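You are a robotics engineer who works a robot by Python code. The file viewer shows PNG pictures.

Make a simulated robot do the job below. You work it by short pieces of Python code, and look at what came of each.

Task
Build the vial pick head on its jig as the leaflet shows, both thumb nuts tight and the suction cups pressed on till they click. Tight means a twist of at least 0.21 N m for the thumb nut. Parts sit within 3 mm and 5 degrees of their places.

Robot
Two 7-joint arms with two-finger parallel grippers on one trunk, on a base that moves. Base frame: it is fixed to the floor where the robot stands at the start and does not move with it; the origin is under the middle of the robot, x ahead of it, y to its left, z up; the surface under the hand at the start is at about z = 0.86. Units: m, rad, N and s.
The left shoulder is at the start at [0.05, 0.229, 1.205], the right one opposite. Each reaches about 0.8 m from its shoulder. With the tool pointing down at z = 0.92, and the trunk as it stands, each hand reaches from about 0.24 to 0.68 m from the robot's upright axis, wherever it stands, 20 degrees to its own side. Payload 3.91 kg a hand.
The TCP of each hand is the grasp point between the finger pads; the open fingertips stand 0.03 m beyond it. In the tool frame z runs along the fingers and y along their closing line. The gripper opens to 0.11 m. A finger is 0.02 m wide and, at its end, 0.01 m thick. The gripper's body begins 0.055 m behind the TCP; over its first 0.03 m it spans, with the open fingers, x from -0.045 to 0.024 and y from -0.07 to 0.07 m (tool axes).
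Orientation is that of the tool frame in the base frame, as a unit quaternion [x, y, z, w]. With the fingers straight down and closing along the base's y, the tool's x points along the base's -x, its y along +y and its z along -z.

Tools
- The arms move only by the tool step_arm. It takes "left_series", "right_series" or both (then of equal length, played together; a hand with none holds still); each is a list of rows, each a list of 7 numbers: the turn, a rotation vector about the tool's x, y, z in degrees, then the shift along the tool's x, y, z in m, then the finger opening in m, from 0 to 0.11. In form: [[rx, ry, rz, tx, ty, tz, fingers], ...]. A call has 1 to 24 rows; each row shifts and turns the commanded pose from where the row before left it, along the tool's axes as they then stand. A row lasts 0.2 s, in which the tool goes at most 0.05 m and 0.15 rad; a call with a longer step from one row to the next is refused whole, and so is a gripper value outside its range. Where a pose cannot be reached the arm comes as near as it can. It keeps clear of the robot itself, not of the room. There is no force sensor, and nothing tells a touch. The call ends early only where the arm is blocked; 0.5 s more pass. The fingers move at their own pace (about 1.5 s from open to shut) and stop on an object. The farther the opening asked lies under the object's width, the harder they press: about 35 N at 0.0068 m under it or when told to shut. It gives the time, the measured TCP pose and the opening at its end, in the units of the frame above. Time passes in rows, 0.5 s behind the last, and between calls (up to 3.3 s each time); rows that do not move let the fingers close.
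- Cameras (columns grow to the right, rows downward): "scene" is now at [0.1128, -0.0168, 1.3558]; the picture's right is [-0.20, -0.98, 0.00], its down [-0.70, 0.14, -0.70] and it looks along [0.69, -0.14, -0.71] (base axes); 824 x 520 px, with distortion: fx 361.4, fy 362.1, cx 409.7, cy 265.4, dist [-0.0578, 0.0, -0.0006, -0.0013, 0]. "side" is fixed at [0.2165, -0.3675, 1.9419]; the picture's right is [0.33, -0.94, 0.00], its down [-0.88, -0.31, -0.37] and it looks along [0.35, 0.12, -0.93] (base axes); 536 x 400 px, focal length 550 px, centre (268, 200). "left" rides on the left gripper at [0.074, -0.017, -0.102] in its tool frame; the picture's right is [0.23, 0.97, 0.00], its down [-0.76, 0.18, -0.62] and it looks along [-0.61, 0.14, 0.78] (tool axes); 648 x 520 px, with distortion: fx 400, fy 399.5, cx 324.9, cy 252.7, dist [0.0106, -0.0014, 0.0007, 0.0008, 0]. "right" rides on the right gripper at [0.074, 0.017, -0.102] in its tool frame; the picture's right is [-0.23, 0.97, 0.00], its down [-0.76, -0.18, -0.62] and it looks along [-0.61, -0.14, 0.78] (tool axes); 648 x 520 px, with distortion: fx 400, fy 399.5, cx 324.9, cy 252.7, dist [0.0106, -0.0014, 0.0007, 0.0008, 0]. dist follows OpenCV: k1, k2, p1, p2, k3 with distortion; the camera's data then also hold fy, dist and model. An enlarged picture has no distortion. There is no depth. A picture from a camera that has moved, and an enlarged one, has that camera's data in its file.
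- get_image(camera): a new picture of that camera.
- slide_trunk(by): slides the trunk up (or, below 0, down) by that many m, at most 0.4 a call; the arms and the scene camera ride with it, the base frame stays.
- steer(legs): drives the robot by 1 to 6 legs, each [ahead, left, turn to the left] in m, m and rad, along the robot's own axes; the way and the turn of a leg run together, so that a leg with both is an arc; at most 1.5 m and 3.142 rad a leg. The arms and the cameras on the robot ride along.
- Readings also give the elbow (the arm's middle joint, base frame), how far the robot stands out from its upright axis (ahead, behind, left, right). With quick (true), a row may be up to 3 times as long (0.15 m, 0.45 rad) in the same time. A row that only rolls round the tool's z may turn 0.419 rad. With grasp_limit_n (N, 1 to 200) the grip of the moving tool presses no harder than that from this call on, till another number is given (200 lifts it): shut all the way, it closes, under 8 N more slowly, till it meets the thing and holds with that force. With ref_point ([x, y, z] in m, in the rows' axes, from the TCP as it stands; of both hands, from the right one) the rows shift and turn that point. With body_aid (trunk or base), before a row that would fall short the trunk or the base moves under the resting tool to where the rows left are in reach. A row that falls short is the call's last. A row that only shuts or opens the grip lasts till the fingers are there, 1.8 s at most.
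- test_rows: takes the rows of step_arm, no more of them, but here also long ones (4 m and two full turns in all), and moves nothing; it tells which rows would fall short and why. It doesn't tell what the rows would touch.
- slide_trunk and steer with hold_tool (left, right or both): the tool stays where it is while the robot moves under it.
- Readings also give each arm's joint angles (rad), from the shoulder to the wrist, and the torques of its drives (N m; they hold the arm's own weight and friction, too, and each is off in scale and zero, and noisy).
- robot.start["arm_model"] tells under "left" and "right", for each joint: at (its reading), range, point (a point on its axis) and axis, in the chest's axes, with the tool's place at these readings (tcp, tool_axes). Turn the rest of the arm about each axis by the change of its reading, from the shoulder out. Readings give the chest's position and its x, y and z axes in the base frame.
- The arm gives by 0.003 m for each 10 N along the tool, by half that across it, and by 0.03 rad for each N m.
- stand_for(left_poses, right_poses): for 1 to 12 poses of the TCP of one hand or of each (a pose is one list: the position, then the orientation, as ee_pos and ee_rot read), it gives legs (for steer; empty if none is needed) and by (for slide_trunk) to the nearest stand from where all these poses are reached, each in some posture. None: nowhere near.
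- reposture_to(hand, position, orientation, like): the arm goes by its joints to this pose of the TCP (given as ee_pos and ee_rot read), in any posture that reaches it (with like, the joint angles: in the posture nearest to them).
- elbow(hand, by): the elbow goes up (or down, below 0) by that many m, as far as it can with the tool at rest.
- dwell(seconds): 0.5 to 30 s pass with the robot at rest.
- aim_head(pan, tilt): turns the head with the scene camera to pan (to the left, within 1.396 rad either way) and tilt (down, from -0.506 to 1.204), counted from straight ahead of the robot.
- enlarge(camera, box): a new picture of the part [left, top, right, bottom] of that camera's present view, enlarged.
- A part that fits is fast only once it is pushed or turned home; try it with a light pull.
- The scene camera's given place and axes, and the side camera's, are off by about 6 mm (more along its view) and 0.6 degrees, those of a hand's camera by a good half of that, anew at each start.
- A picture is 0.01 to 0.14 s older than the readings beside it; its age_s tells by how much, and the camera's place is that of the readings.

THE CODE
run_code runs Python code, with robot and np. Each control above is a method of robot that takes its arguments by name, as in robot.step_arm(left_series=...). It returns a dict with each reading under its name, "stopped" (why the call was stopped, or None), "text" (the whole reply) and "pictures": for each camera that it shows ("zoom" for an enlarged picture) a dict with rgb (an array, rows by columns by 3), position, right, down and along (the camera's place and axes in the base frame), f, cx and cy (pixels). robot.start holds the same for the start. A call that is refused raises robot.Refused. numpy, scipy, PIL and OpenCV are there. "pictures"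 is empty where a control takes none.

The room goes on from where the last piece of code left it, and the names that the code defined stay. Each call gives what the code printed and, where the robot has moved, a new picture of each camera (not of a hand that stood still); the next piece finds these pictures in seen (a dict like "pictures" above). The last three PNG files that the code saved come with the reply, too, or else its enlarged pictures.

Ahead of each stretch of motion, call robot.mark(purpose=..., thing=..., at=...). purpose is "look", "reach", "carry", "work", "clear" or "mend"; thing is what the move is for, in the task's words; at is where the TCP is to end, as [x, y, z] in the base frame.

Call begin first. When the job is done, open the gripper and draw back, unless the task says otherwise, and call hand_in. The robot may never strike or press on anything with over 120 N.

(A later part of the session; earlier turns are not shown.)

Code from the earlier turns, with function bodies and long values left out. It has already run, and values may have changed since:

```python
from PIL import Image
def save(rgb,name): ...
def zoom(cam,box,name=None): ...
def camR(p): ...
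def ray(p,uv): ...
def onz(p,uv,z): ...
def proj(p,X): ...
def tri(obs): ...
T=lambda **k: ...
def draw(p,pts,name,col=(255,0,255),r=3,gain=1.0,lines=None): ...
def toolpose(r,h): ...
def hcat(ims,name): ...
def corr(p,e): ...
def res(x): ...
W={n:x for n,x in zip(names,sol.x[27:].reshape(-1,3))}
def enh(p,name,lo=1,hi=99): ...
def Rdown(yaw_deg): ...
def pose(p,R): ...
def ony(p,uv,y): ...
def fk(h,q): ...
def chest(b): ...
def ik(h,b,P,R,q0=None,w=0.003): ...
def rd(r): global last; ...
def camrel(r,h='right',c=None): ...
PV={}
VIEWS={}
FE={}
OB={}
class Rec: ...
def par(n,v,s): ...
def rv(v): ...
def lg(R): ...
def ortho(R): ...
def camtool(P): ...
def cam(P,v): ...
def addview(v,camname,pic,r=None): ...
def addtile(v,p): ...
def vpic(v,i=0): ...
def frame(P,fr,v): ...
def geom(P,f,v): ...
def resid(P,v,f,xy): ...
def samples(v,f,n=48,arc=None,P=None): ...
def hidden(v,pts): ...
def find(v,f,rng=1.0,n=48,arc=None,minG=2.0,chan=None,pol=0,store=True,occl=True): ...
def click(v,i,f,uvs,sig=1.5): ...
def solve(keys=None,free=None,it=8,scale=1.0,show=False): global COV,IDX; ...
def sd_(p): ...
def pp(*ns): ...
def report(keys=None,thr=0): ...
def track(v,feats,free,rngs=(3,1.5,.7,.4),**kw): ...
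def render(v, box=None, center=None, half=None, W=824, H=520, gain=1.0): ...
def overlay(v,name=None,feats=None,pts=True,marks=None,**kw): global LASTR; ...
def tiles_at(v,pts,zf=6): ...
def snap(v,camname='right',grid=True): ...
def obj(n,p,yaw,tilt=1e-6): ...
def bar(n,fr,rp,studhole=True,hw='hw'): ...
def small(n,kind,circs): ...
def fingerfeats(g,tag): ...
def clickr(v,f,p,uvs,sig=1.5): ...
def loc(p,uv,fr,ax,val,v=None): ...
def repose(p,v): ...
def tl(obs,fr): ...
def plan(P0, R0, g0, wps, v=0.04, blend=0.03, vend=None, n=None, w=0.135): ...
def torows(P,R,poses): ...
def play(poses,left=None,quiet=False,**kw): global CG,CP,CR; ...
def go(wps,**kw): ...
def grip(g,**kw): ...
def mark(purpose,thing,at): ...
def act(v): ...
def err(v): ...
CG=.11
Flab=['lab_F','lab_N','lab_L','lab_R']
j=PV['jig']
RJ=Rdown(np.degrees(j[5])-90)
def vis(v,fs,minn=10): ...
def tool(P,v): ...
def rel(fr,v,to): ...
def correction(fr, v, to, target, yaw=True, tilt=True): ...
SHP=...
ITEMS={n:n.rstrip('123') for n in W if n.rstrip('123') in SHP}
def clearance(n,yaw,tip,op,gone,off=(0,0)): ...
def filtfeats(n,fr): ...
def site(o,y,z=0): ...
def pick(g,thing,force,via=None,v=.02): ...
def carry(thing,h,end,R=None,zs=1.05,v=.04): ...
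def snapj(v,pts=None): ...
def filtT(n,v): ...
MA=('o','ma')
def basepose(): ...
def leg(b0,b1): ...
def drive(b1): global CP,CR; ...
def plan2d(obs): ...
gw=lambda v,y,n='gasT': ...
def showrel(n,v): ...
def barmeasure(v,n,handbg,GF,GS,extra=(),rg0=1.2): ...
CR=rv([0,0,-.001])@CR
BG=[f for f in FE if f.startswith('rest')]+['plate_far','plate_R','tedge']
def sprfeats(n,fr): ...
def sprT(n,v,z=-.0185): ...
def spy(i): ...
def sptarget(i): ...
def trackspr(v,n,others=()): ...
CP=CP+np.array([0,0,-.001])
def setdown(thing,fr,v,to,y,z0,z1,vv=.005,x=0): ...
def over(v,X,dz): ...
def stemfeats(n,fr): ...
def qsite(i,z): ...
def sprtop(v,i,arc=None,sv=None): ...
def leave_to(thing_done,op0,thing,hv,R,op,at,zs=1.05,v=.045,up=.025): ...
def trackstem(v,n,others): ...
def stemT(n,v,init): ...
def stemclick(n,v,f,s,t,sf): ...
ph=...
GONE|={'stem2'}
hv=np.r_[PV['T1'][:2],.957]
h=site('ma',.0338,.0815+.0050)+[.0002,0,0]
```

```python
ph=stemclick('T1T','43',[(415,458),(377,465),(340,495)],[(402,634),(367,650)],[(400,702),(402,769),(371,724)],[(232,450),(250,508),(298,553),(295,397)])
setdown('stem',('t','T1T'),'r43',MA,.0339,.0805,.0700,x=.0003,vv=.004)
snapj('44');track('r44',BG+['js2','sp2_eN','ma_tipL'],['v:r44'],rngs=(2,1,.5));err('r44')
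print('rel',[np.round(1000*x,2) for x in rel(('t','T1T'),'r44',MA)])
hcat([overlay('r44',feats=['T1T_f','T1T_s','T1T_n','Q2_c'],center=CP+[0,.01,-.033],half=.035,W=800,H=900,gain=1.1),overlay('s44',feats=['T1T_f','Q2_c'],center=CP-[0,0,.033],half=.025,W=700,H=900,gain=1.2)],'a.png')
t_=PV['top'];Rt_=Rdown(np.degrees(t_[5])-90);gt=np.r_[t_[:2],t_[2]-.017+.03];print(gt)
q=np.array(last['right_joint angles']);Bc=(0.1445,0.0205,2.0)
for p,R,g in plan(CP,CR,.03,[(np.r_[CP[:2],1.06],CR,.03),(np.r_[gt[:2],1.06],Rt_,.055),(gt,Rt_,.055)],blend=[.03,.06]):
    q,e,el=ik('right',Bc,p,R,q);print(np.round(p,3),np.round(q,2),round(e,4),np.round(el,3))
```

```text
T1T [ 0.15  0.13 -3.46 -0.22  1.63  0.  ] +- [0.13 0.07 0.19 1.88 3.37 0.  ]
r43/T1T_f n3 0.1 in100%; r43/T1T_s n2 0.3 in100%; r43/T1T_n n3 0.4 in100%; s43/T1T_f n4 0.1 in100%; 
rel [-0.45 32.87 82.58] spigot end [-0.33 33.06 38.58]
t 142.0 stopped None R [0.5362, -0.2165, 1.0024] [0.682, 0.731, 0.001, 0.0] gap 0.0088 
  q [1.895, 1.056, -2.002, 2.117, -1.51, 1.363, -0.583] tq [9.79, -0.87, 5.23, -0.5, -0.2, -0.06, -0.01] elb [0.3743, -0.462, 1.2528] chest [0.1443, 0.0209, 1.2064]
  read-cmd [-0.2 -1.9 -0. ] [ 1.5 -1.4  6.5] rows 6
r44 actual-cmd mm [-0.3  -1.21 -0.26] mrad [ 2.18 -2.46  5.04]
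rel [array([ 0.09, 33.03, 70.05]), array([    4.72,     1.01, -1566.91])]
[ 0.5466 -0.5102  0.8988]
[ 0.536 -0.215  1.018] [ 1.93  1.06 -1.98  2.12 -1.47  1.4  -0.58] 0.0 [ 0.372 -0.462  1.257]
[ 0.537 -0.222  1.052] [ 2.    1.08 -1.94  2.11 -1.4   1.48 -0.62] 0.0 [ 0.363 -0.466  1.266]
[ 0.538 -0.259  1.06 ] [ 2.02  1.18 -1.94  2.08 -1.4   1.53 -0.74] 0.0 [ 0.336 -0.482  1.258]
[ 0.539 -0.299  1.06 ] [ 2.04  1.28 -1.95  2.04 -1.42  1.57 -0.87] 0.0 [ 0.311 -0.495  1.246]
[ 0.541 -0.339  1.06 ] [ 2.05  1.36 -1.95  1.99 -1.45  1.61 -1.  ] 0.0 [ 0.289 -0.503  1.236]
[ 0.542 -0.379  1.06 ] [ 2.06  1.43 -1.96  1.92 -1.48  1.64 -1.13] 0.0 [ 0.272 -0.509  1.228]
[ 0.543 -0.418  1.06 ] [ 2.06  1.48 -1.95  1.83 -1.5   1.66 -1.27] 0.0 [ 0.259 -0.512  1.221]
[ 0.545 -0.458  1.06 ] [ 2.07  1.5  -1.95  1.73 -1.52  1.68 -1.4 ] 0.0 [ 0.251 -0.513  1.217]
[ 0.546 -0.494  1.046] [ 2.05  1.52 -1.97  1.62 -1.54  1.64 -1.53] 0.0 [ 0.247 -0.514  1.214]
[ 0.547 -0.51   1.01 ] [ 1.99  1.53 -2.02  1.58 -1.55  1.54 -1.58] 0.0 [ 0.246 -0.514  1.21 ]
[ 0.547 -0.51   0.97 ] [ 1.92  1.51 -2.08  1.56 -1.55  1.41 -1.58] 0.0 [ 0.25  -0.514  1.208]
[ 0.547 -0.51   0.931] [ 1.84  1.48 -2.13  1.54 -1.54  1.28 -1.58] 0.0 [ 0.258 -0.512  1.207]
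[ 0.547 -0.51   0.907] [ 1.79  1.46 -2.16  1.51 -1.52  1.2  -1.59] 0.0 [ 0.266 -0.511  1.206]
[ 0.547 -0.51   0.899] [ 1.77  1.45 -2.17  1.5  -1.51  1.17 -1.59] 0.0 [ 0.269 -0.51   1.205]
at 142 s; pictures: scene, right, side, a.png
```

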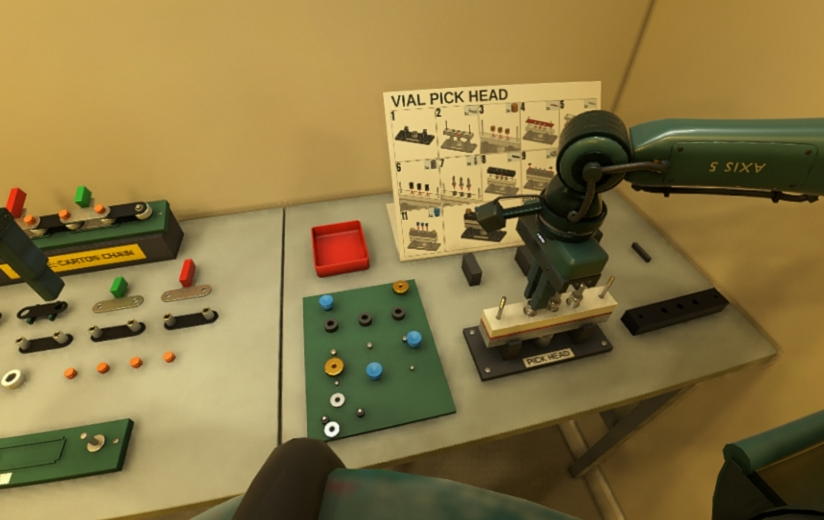

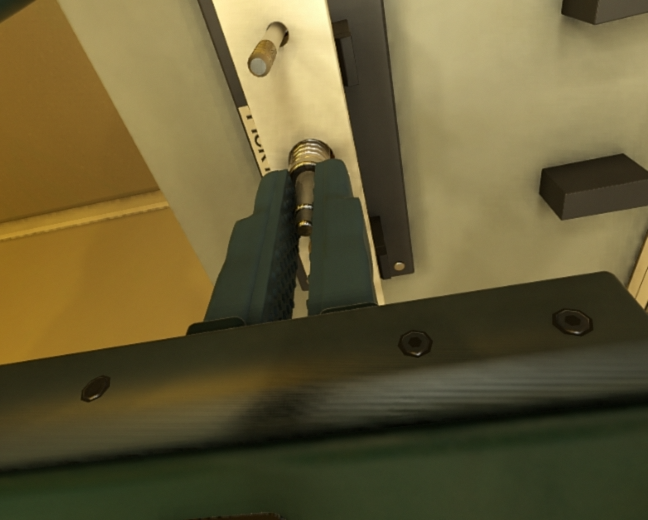

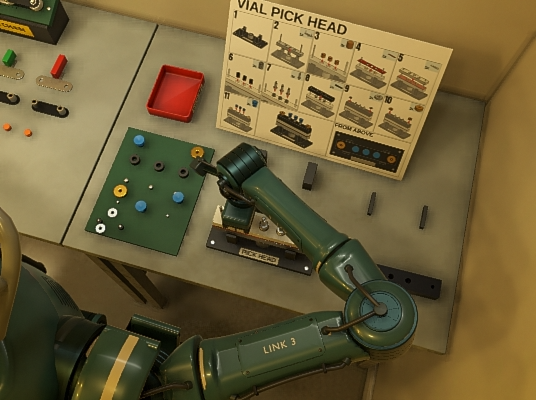

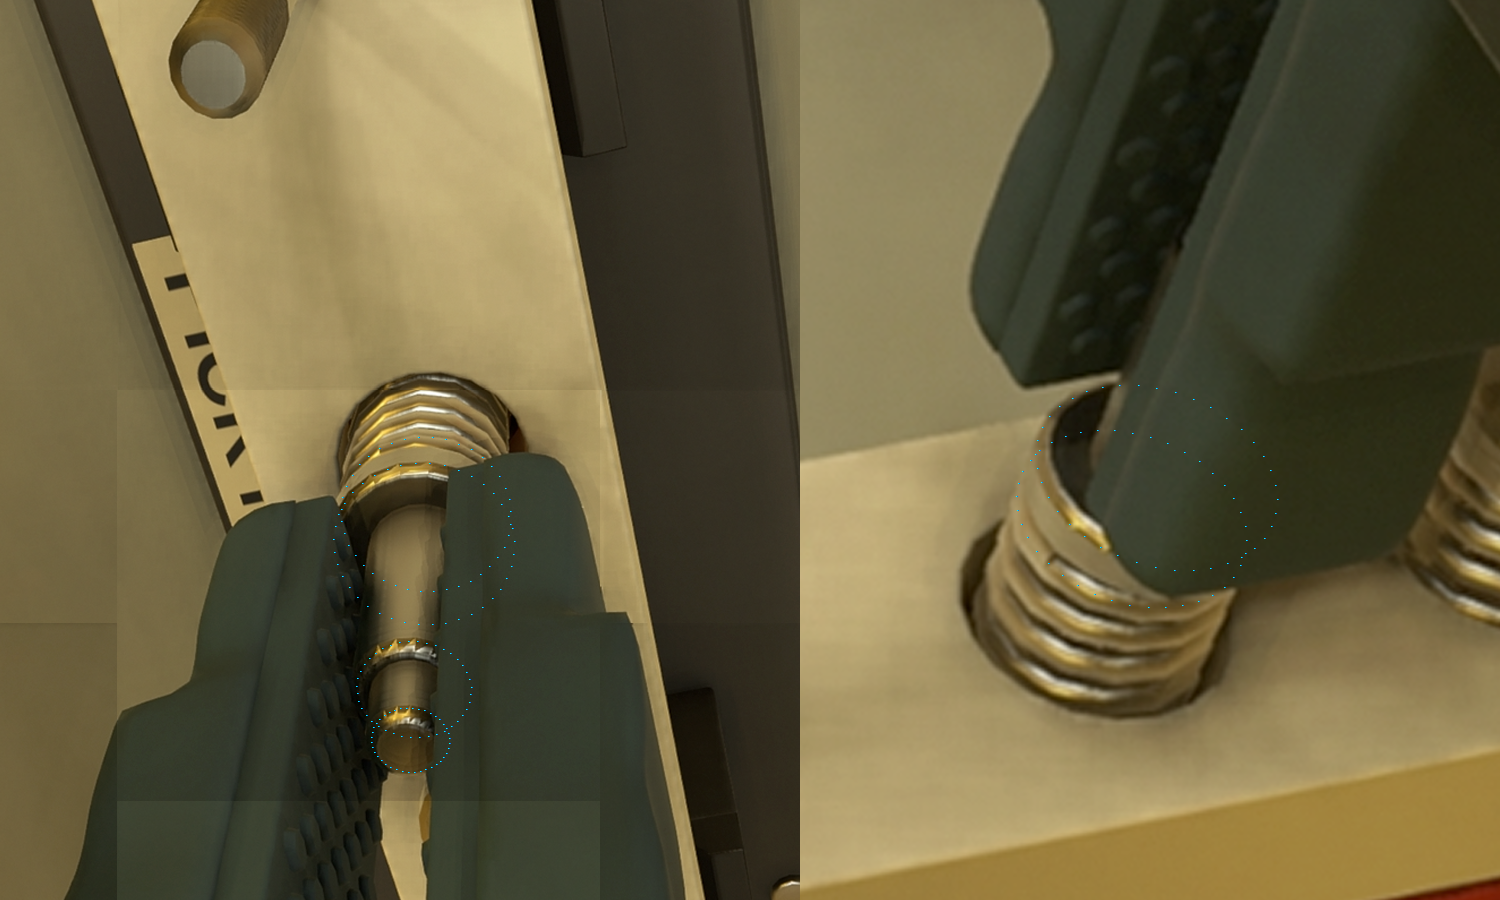

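```python
mark('carry','stem',CP);play([(CP+[0,.0009,0],CR,0)]*2,quiet=True)
mark('clear','stem',np.r_[CP[:2],1.06]);grip(.024,quiet=True)
poses=plan(CP,CR,.024,[(CP+[0,0,.03],CR,.024),(np.r_[CP[:2],1.065],CR,.03),(np.r_[gt[:2],1.065],Rt_,.055),(gt,Rt_,.055)],blend=[.005,.03,.07],v=.042,vend=3.5)
tr=robot.test_rows(right_series=torows(CP,CR,poses))['text'];print(tr)
assert 'every row' in tr
mark('reach','top bar',gt);play(poses)
snap('r45');snap('s45','scene');VIEWS['s45']['toolview']='r45'
tiles_at('s45',[j[:3]+[-.03,.085,-.02],j[:3]+[-.03,-.06,-.02],j[:3]+[0,0,.08],j[:3]+[0,.07,.08],j[:3]+[0,-.07,.08]])
track('s45',['js0','js1','js3']+Flab,['v:s45'],rngs=(2,1,.5))
track('r45',['top_h0','top_h1','top_h2','top_eN','top_eF'],['v:r45'],rngs=(2.5,1.2,.6),minG=1);err('r45');report([k for k in OB if k[0]=='r45'])
overlay('r45','a.png',center=PV['top'][:3]+[0,.01,0],half=.06,W=1000,H=900,gain=2)
for i in range(3):
    n='U%d'%i;par(n,[0,(i-1)*.034-.0004,.070,0,0,0],[.001,.001,.0002,.005,.005,1e-6]);stemfeats(n,('c',MA,n))
overlay('s45','b.png',feats=['U%d_%s'%(i,s) for i in range(3) for s in'nsf']+['ma_tipL','ma_tipR'],center=site('ma',0,.05),half=.105,W=1600,H=900,gain=1.1)
```

```text
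every row is in reach
t 146.5 stopped None R [0.5481, -0.5119, 0.8986] [0.676, 0.737, 0.0, 0.001] gap 0.0548 
  q [1.607, 1.452, -1.993, 1.497, -1.541, 1.183, -1.585] tq [7.35, -0.22, 4.92, -0.76, -0.07, -0.02, -0.02] elb [0.2683, -0.5113, 1.2025] chest [0.1442, 0.0208, 1.2065]
  read-cmd [ 1.5 -1.7 -0.2] [-1.4 -1.5 -1.9] rows 15
r45 actual-cmd mm [ 1.   -1.16 -0.76] mrad [-2.67 -2.06 -1.72]
r45/top_h0 n48 0.8 in100%; r45/top_h1 n48 1.1 in95%; r45/top_h2 n48 1.9 in56%; r45/top_eN n27 0.1 in100%; r45/top_eF n25 0.4 in100%;
at 147 s; pictures: scene, right, side, a.png, b.png
```

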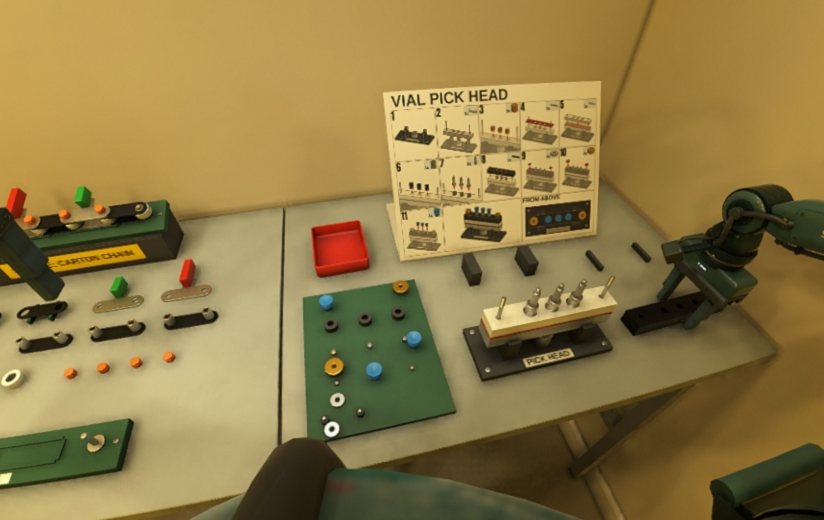

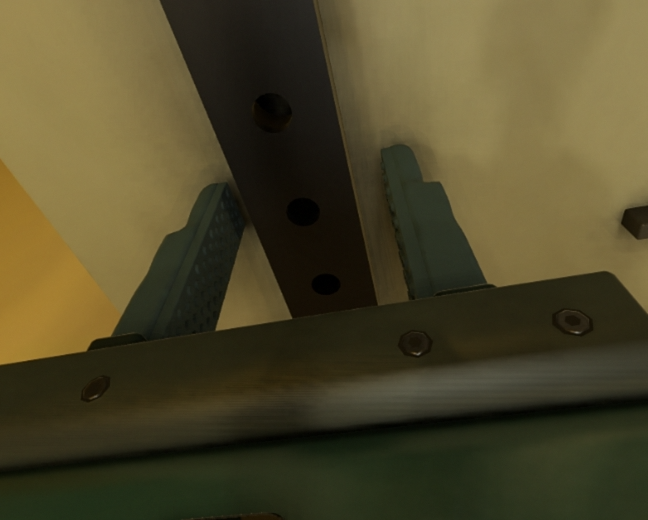

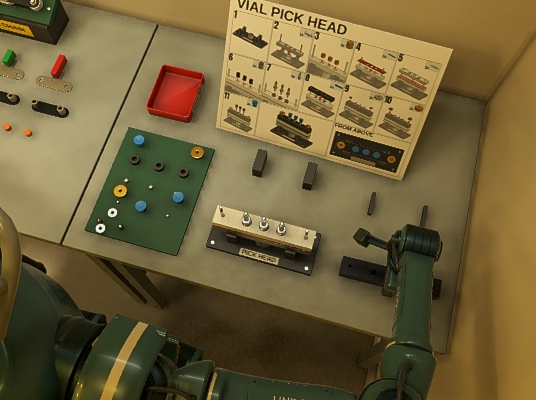

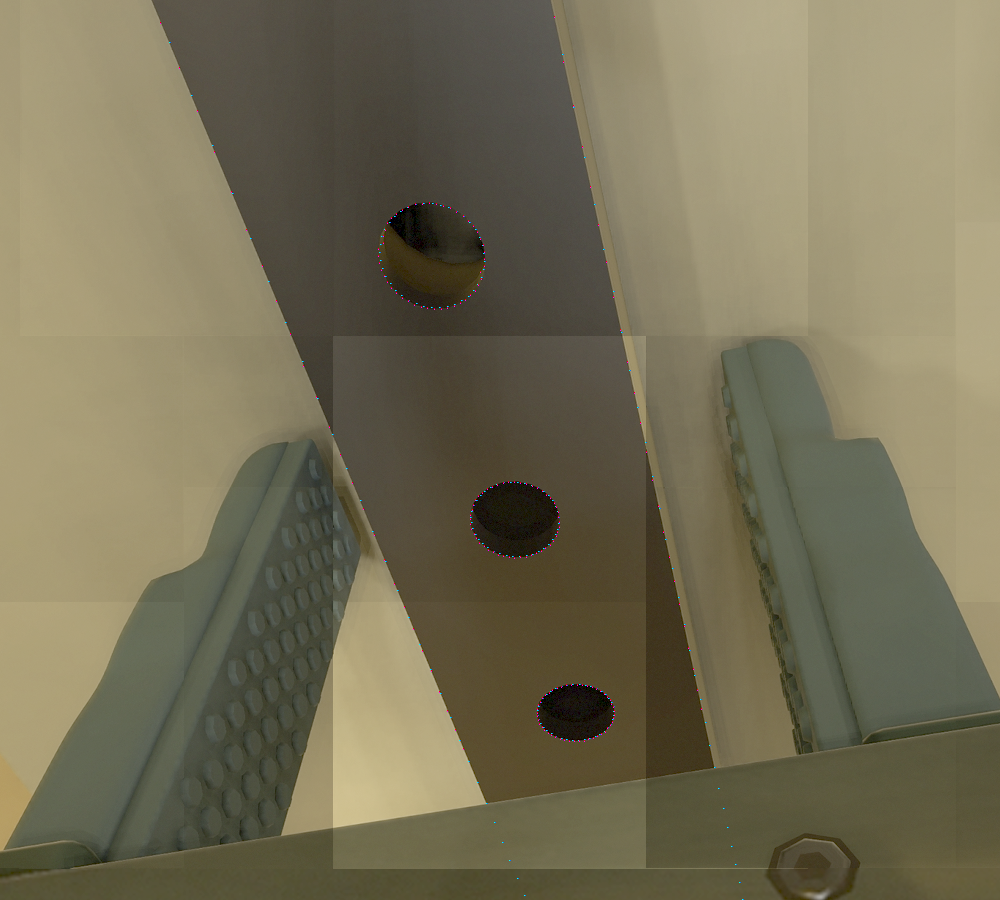

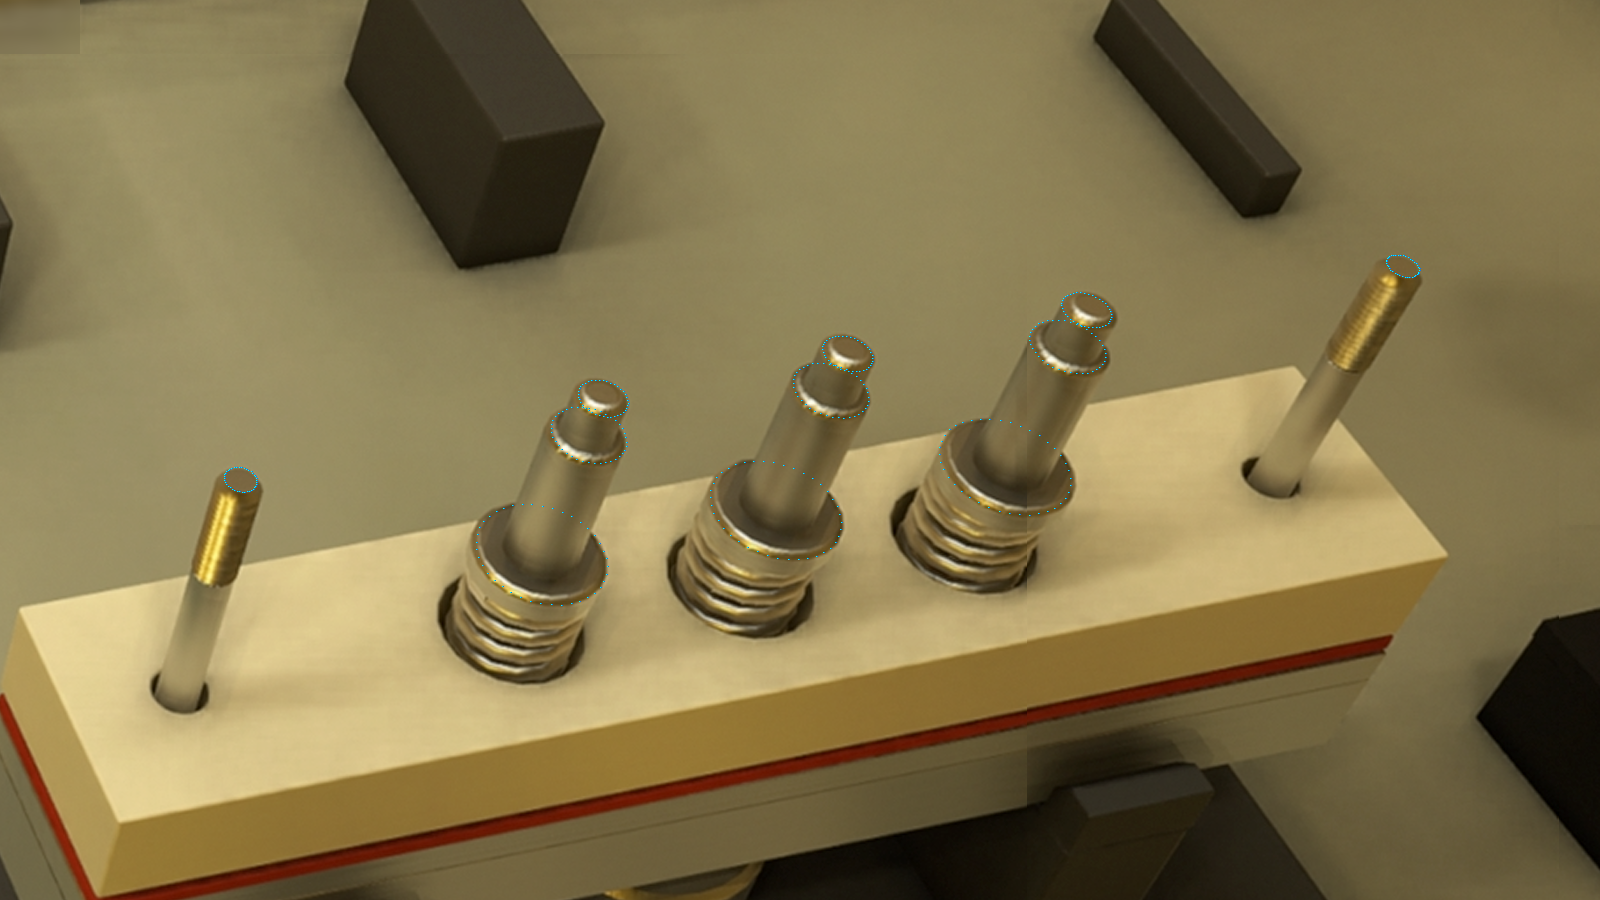

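```python
p,R=tool(PV,'r45');mt=R.T@(PV['top'][:3]-p);print(mt)
g=CP+CR@np.array([mt[0]*.5,mt[1]*.7,0])
play([(g,CR,.045),(g,CR,0),(g,CR,0),(g,CR,0),(g,CR,0),(g,CR,0)],grasp_limit_n=30)
assert last['right_finger_gap']>.033
h=site('ma',-.0003,.0945+mt[2]+.0005)
mark('carry','top bar',site('ma',0,.047+mt[2]))
go([(CP+[0,0,.03],CR,0),(np.r_[CP[:2],1.06],CR,0),(np.r_[h[:2],1.06],RJ,0),(h,RJ,0)],blend=[.01,.04,.015],v=.035,vend=4)
par('topT',[0,0,-mt[2],0,0,np.pi/2],[.002,.001,.002,.02,.02,.02]);bar('topT',('t','topT'),'r_top')
PFn={'topT_h0':dict(minG=1),'topT_h1':dict(minG=1),'topT_h2':dict(minG=1),'topT_eN':{}};PSn={'topT_sL':dict(minG=1),'topT_h2':dict(minG=1),'topT_eF':dict(arc=(.7,.97)),'topT_eR':dict(arc=(.1,.6))}
barmeasure('46','topT',BG,PFn,PSn,rg0=2)
overlay('s46','a.png',feats=list(PSn)+['topT_sR','ma_stL','ma_stR'],center=site('ma',.0,.07),half=.13,W=1400,H=800,gain=1.8);overlay('r46','b.png',center=CP+[0,.01,-.012],half=.06,W=1000,H=900,gain=2)
```

```text
[ 0.0013 -0.0009  0.0122]
t 148.5 stopped None R [0.5475, -0.5106, 0.8993] [0.676, 0.737, -0.001, 0.001] gap 0.0358 
  q [1.606, 1.452, -1.991, 1.499, -1.539, 1.185, -1.583] tq [7.79, 0.62, 5.01, -0.95, -0.13, -0.12, -0.01] elb [0.2683, -0.5113, 1.2025] chest [0.1443, 0.021, 1.2065]
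  read-cmd [ 1.6 -1.   0.5] [-2.8 -0.1 -1.9] rows 6
t 151.9 stopped None R [0.539, -0.2507, 1.0341] [0.683, 0.731, 0.0, 0.001] gap 0.0358 
  q [1.817, 1.176, -1.787, 2.098, -1.485, 1.534, -0.693] tq [10.53, -0.8, 6.18, -0.74, -0.13, -0.01, -0.08] elb [0.3475, -0.4834, 1.2336] chest [0.1454, 0.0205, 1.2047]
  read-cmd [ 0.7 -1.5 -1.8] [-1.4 -1.5  5. ] rows 15
r46/topT_h1 n72 1.4 in75%; r46/topT_h2 n72 2.3 in37%; 
topT [  -0.56    0.03  -12.03    0.51    2.82 1571.97] +- [0.04 0.02 0.07 2.9  0.9  0.48]
r46 actual-cmd mm [-0.03 -0.6  -1.66] mrad [-1.09 -2.72  3.72]
rel [array([-0.01, -0.35, 93.54]), array([ 1.56, -3.15,  3.75])] holes-studs [array([ 0.3 , -0.35, 93.41]), array([-0.32, -0.35, 93.67])]
at 152 s; pictures: scene, right, side, a.png, b.png
```

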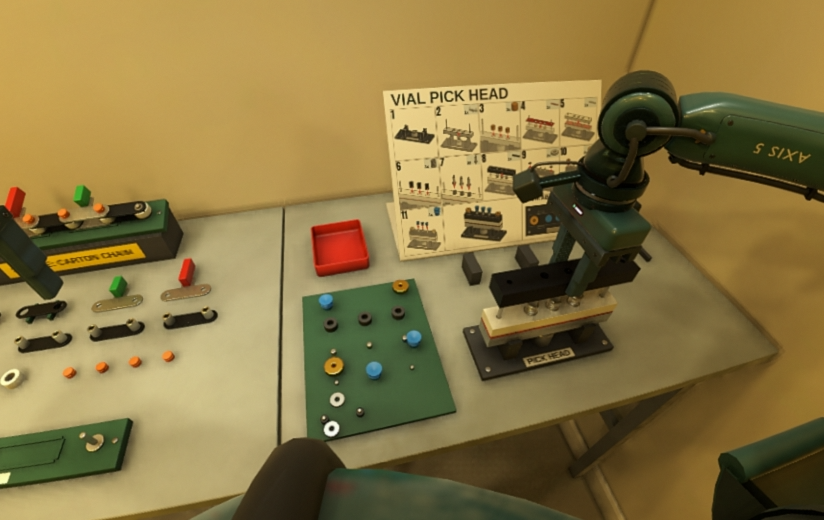

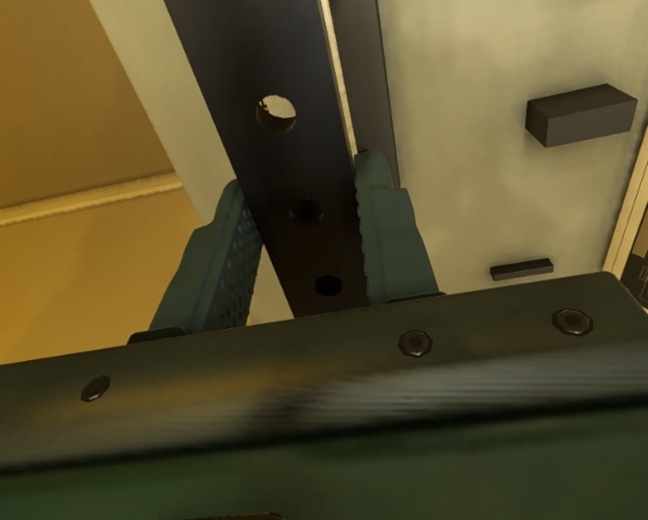

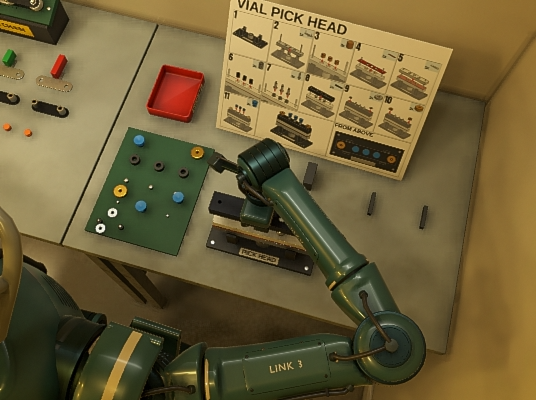

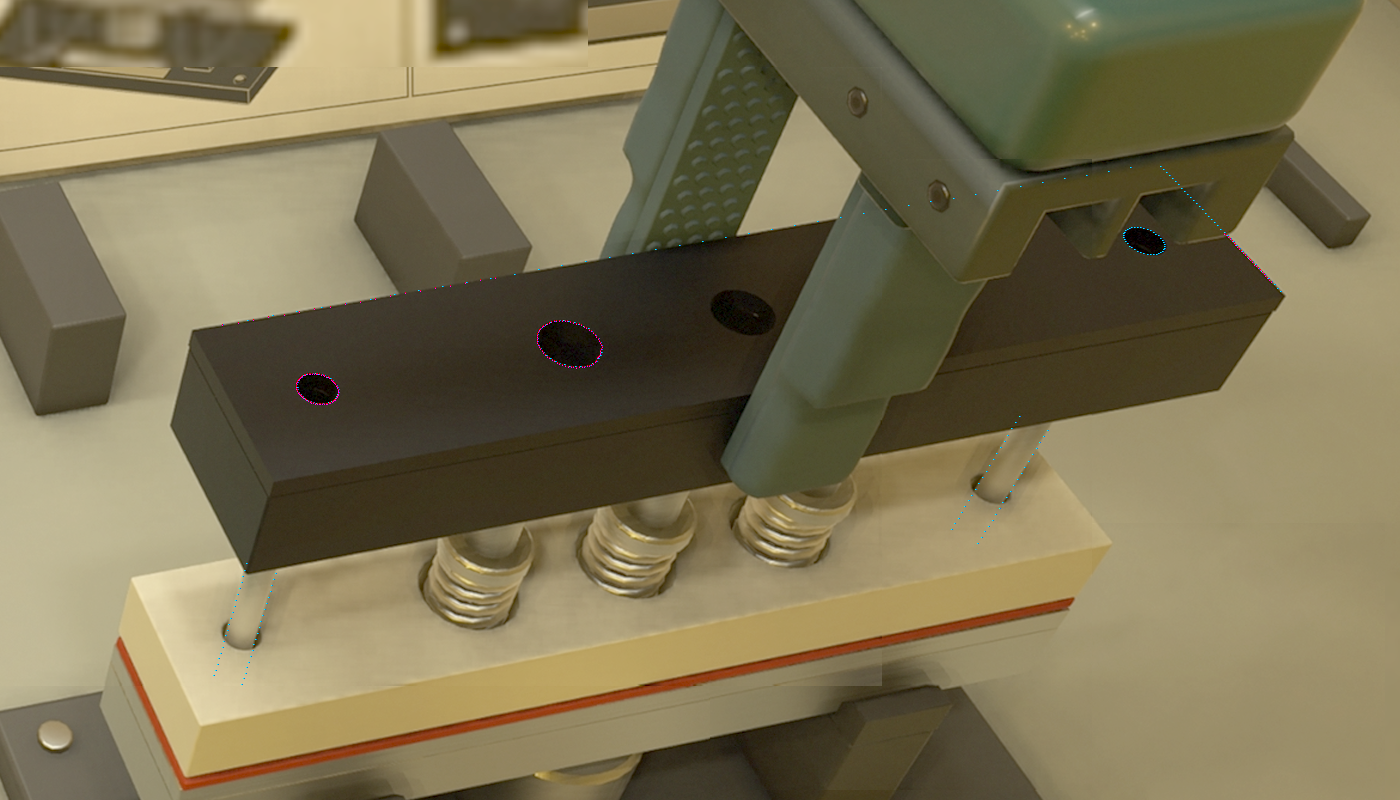

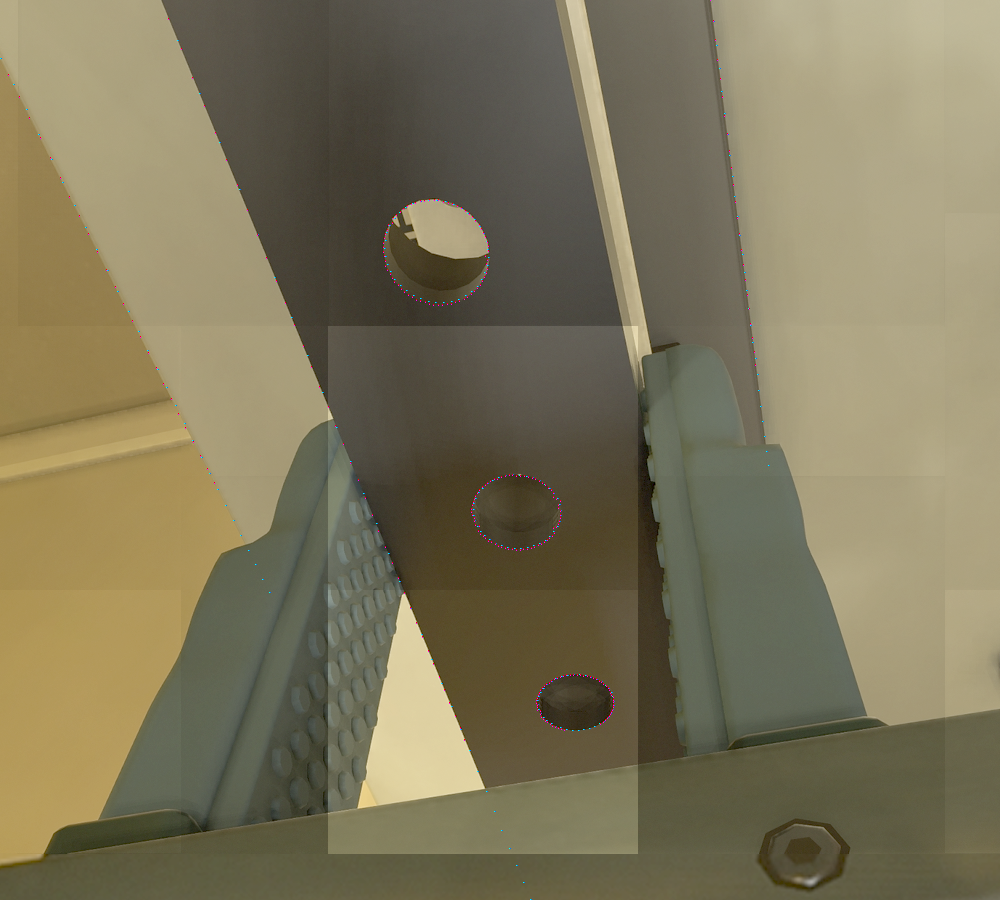

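```python
mark('carry','top bar',site('ma',0,.059))
go([(CP+[-.0002,.0001,-.0325],rv([0,0,-.002])@CR,0)],v=.004,vend=2)
barmeasure('47','topT',BG,{'topT_eN':{}},{'topT_eF':dict(arc=(.7,.97)),'topT_eR':dict(arc=(.1,.4))})
overlay('s47','a.png',feats=[],center=site('ma',.0,.05),half=.12,W=1400,H=800,gain=1.6);overlay('r47','b.png',feats=['topT_h0','topT_h1','topT_h2'],center=CP+[0,.01,-.012],half=.05,W=900,H=900,gain=1.6)
```

```text
t 154.1 stopped None R [0.539, -0.2498, 1.0018] [0.683, 0.731, 0.0, 0.001] gap 0.0358 
  q [1.747, 1.173, -1.817, 2.098, -1.557, 1.466, -0.688] tq [10.73, -1.31, 6.13, -0.67, -0.17, -0.07, -0.03] elb [0.3484, -0.4814, 1.2252] chest [0.1453, 0.0204, 1.2047]
  read-cmd [ 0.9 -0.7 -1.6] [-1.4 -1.5  7. ] rows 10

topT [  -0.19   -0.02  -12.28   -0.6     3.16 1572.09] +- [ 0.57  0.15  0.25 14.45  3.23  1.22]
r47 actual-cmd mm [ 0.63 -0.79 -1.22] mrad [-1.67 -2.19  5.39]
rel [array([ 0.38, -0.85, 61.23]), array([ 1.35, -1.48,  3.53])] holes-studs [array([ 0.67, -0.84, 61.12]), array([ 0.09, -0.85, 61.34])]
at 154 s; pictures: scene, right, side, a.png, b.png
```

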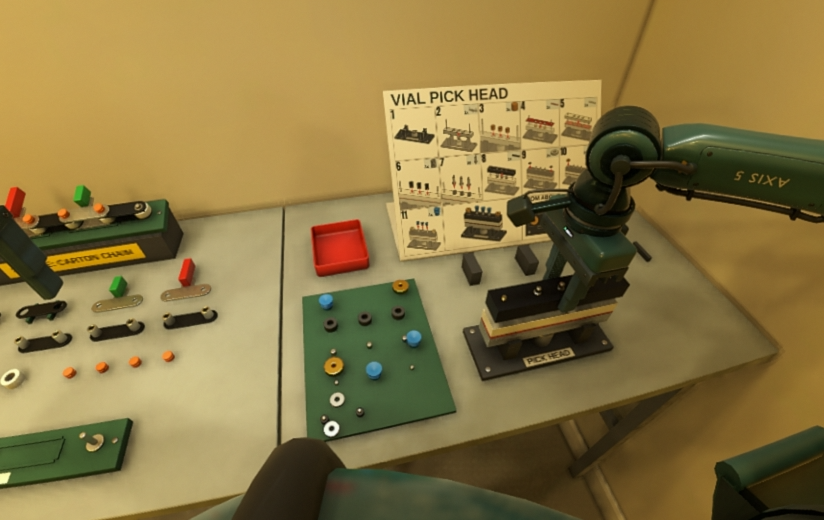

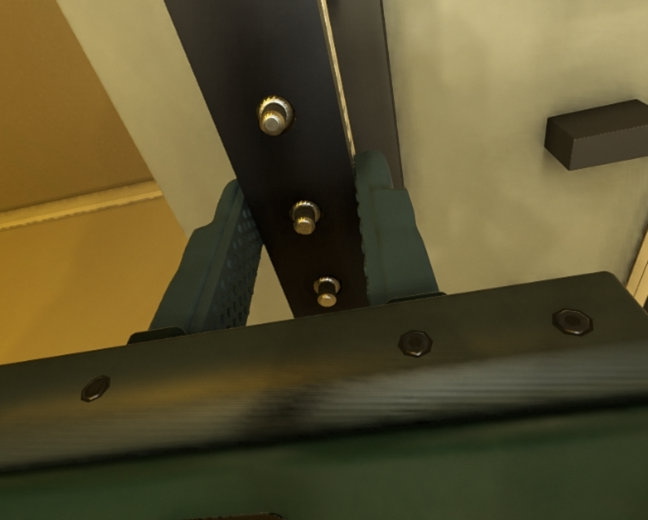

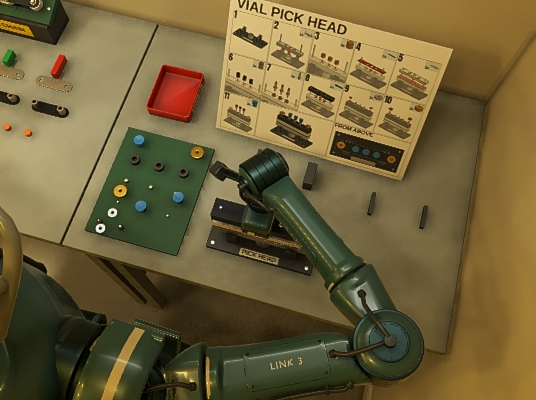

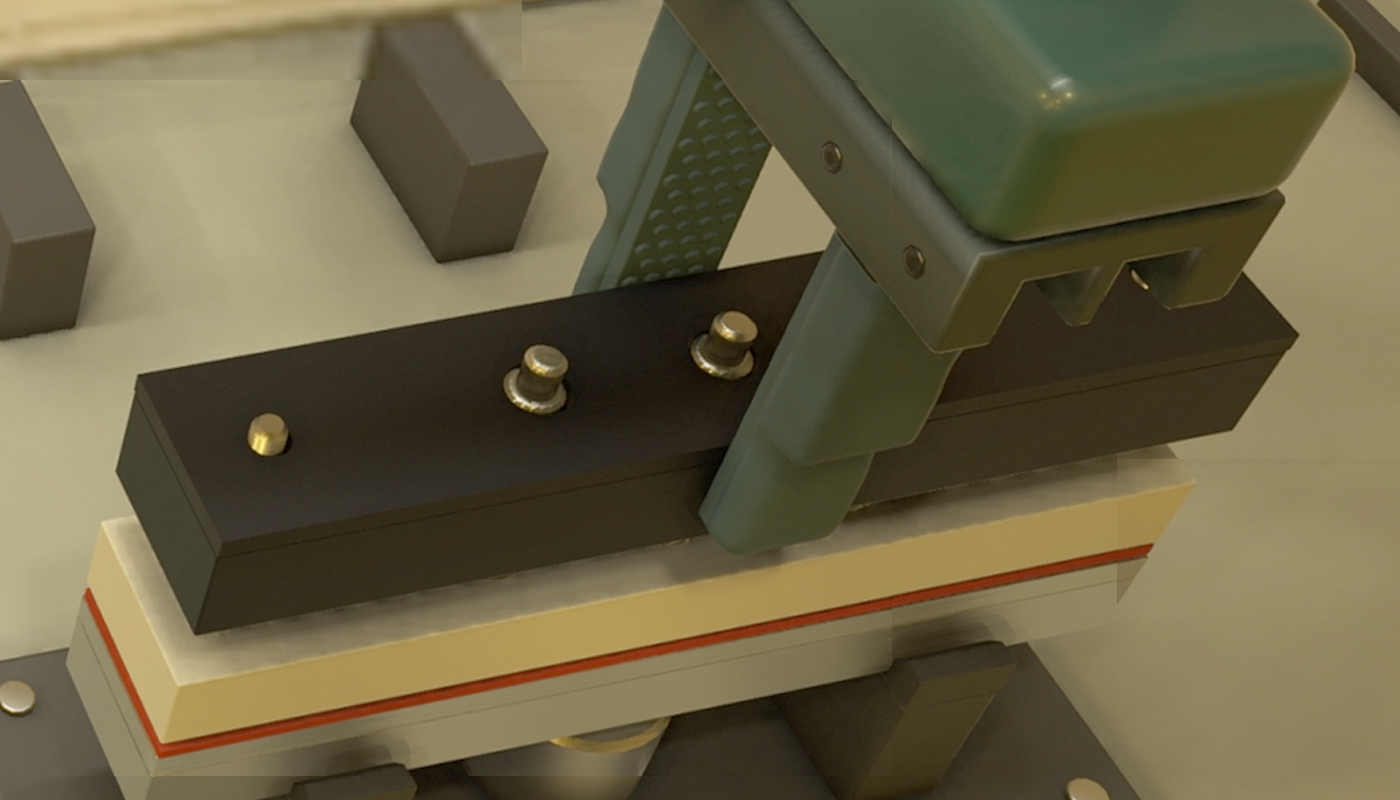

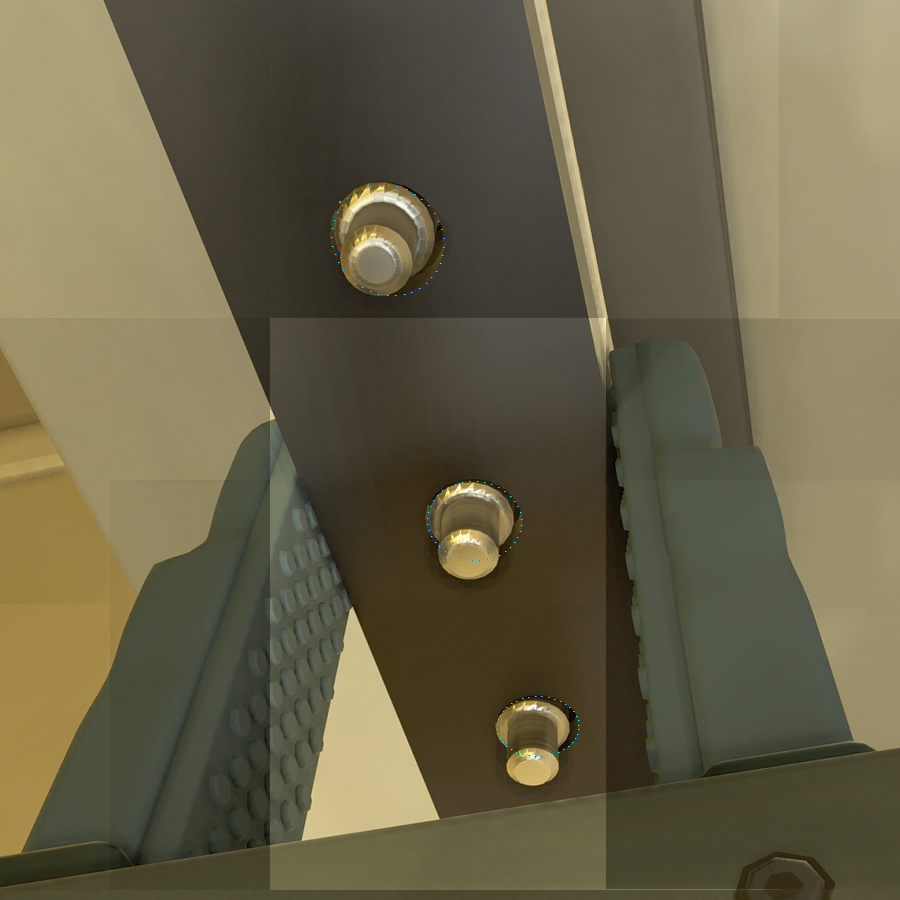

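```python
import inspect
s=open('lib.py').read()
print(s[:s.index('def hidden(v')][:7000])
overlay('r47','a.png',feats=[],center=site('ma',0,.06),half=.11)
overlay('s47','b.png',feats=[],center=site('ma',0,.05),half=.13,gain=1.3)
```

```text
from scipy.ndimage import map_coordinates, gaussian_filter1d
import scipy.sparse as sp
PV={};PM={};PS={};VIEWS={};FE={};OB={}
at 154 s; pictures: a.png, b.png
```

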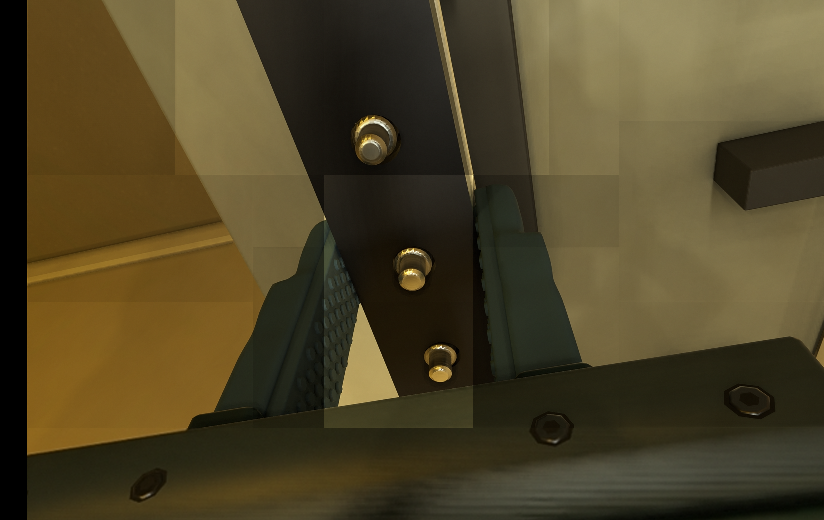

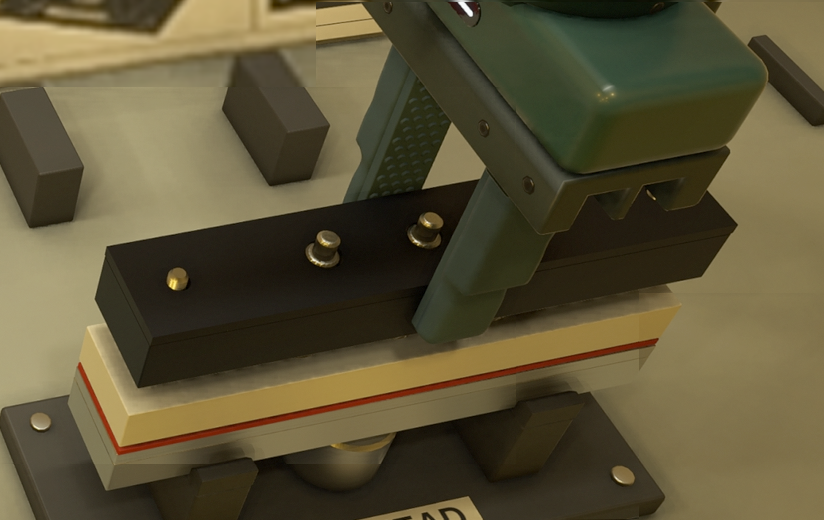

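```python
P=CP+np.array([-.0003,.0003,-.0142]);mark('carry','top bar',P)
go([(P,CR,CG)],v=.005)
barmeasure('48','topT',BG,{},{}) if False else None
snapj('48')
print([k for k in OB if k[0] in('r47','s47')])
overlay('s48','b.png',feats=[],center=site('ma',0,.04),half=.13,gain=1.3)
```

```text
t 155.4 stopped None R [0.5372, -0.2481, 0.9893] [0.683, 0.731, -0.001, 0.001] gap 0.0358 
  q [1.716, 1.169, -1.829, 2.098, -1.588, 1.436, -0.681] tq [10.26, -0.64, 5.9, -0.44, 0.01, -0.02, -0.1] elb [0.3512, -0.4823, 1.2194] chest [0.1452, 0.0204, 1.2047]
  read-cmd [-0.6  0.7  0.1] [-2.8 -0.1  7. ] rows 5
[('s47', 'js0'), ('s47', 'js1'), ('s47', 'js3'), ('s47', 'lab_F'), ('s47', 'lab_N'), ('s47', 'lab_L'), ('s47', 'lab_R'), ('r47', 'restR_right'), ('r47', 'restR_vn'), ('r47', 'restR_bl'), ('r47', 'plate_far'), ('r47', 'tedge'), ('r47', 'topT_eN'), ('s47', 'topT_eF'), ('s47', 'topT_eR')]
at 155 s; pictures: scene, right, side, b.png
```

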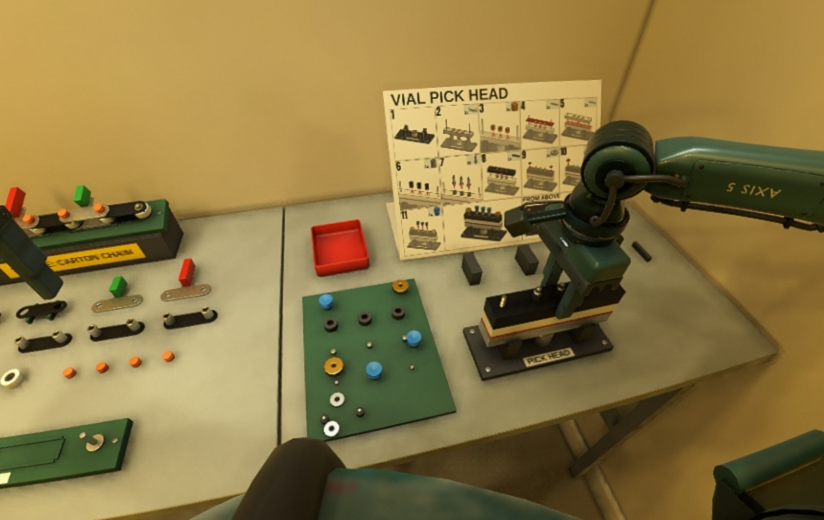

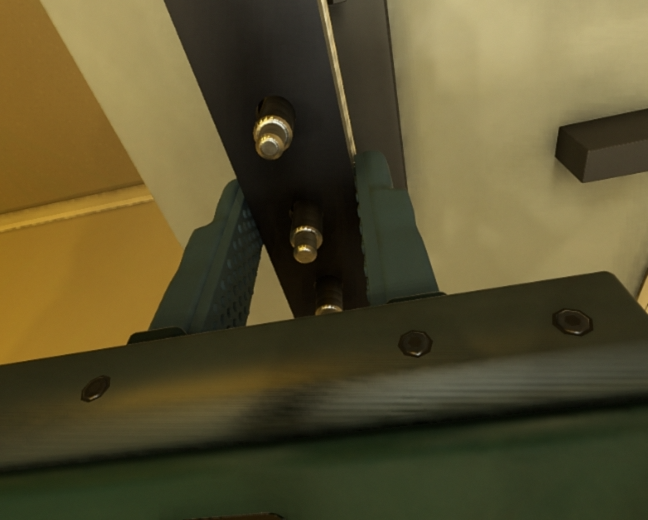

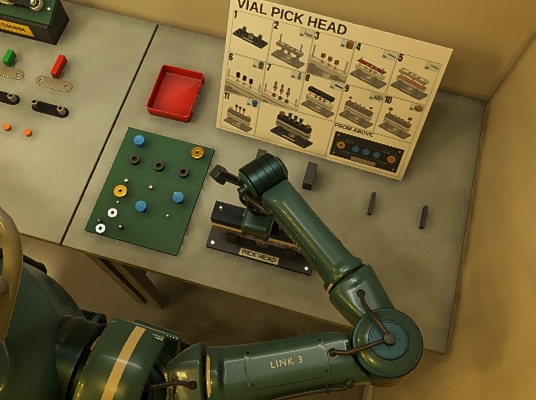

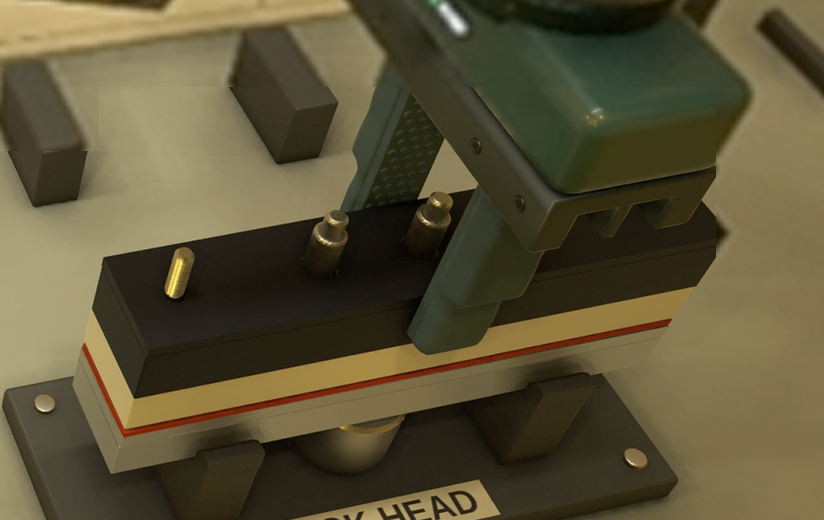

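```python
tiles_at('s48',[W['washer1'],W['washer2'],W['nut1'],W['nut2'],W['cup2'],W['cup3']])
overlay('s48','a.png',feats=['washer1i','washer1o','washer2i','washer2o'],center=[.485,.065,.872],half=.075)
overlay('s48','b.png',feats=[],center=W['nut2'],half=.05)
print(PV['washer'] if 'washer' in PV else [k for k in PV if 'wash' in k or 'cup' in k or 'nut' in k])
print(ITEMS,SHP,GONE)
print([k for k in VIEWS])
```

```text
['wash', 'nut', 'cup', 'cup1', 'cup2', 'cup3', 'washer1', 'washer2']
{'washer1': 'washer', 'washer2': 'washer', 'nut1': 'nut', 'nut2': 'nut', 'filt1': 'filt', 'filt2': 'filt', 'filt3': 'filt', 'stem1': 'stem', 'stem2': 'stem', 'stem3': 'stem', 'cup1': 'cup', 'cup2': 'cup', 'cup3': 'cup', 'spr1': 'spr', 'spr2': 'spr', 'spr3': 'spr', 'pA': 'pA', 'pB': 'pB', 'pC': 'pC', 'pD': 'pD', 'pE': 'pE', 'pF': 'pF'} {'filt': [(0.009, 0.017)], 'cup': [(0.011, 0.024)], 'spr': [(0.0085, 0.0235)], 'stem': [(0.011, 0.0125), (0.0085, 0.016), (0.005, 0.047)], 'nut': [(0.0145, 0.0155)], 'washer': [(0.01, 0.006)], 'pA': [(0.0042, 0.009)], 'pC': [(0.0042, 0.009)], 'pB': [(0.003, 0.007)], 'pD': [(0.003, 0.007)], 'pE': [(0.006, 0.013)], 'pF': [(0.006, 0.013)]} {'filt1', 'spr3', 'stem2', 'stem3', 'spr2', 'filt3', 'spr1', 'filt2'}
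['r0', 's0', 'd0', 'r1', 's1', 'r2', 's2', 'r3', 'r4', 's4', 'r5', 'r6', 's6', 'r7', 's7', 'r8', 'r9', 'r10', 's10', 'r11', 'r12', 'r13', 's13', 'r14', 'r15', 's15', 'r16', 'r17', 'r18', 'r19', 's19', 'r20', 's20', 'r21', 's21', 'r22', 's22', 'r23', 's23', 'r24', 'r25', 's25', 'r26', 's26', 'r27', 's27', 'r28', 's28', 'r29', 'r30', 'r31', 's31', 'r32', 'r33', 'r34', 's34', 'r35', 'r36', 's36', 'r37', 's37', 'r38', 's38', 'r39', 'r40', 's40', 'r41', 's41', 'r42', 'r43', 's43', 'r44', 's44', 'r45', 's45', 'r46', 's46', 'r47', 's47', 'r48', 's48']
at 155 s; pictures: a.png, b.png
```

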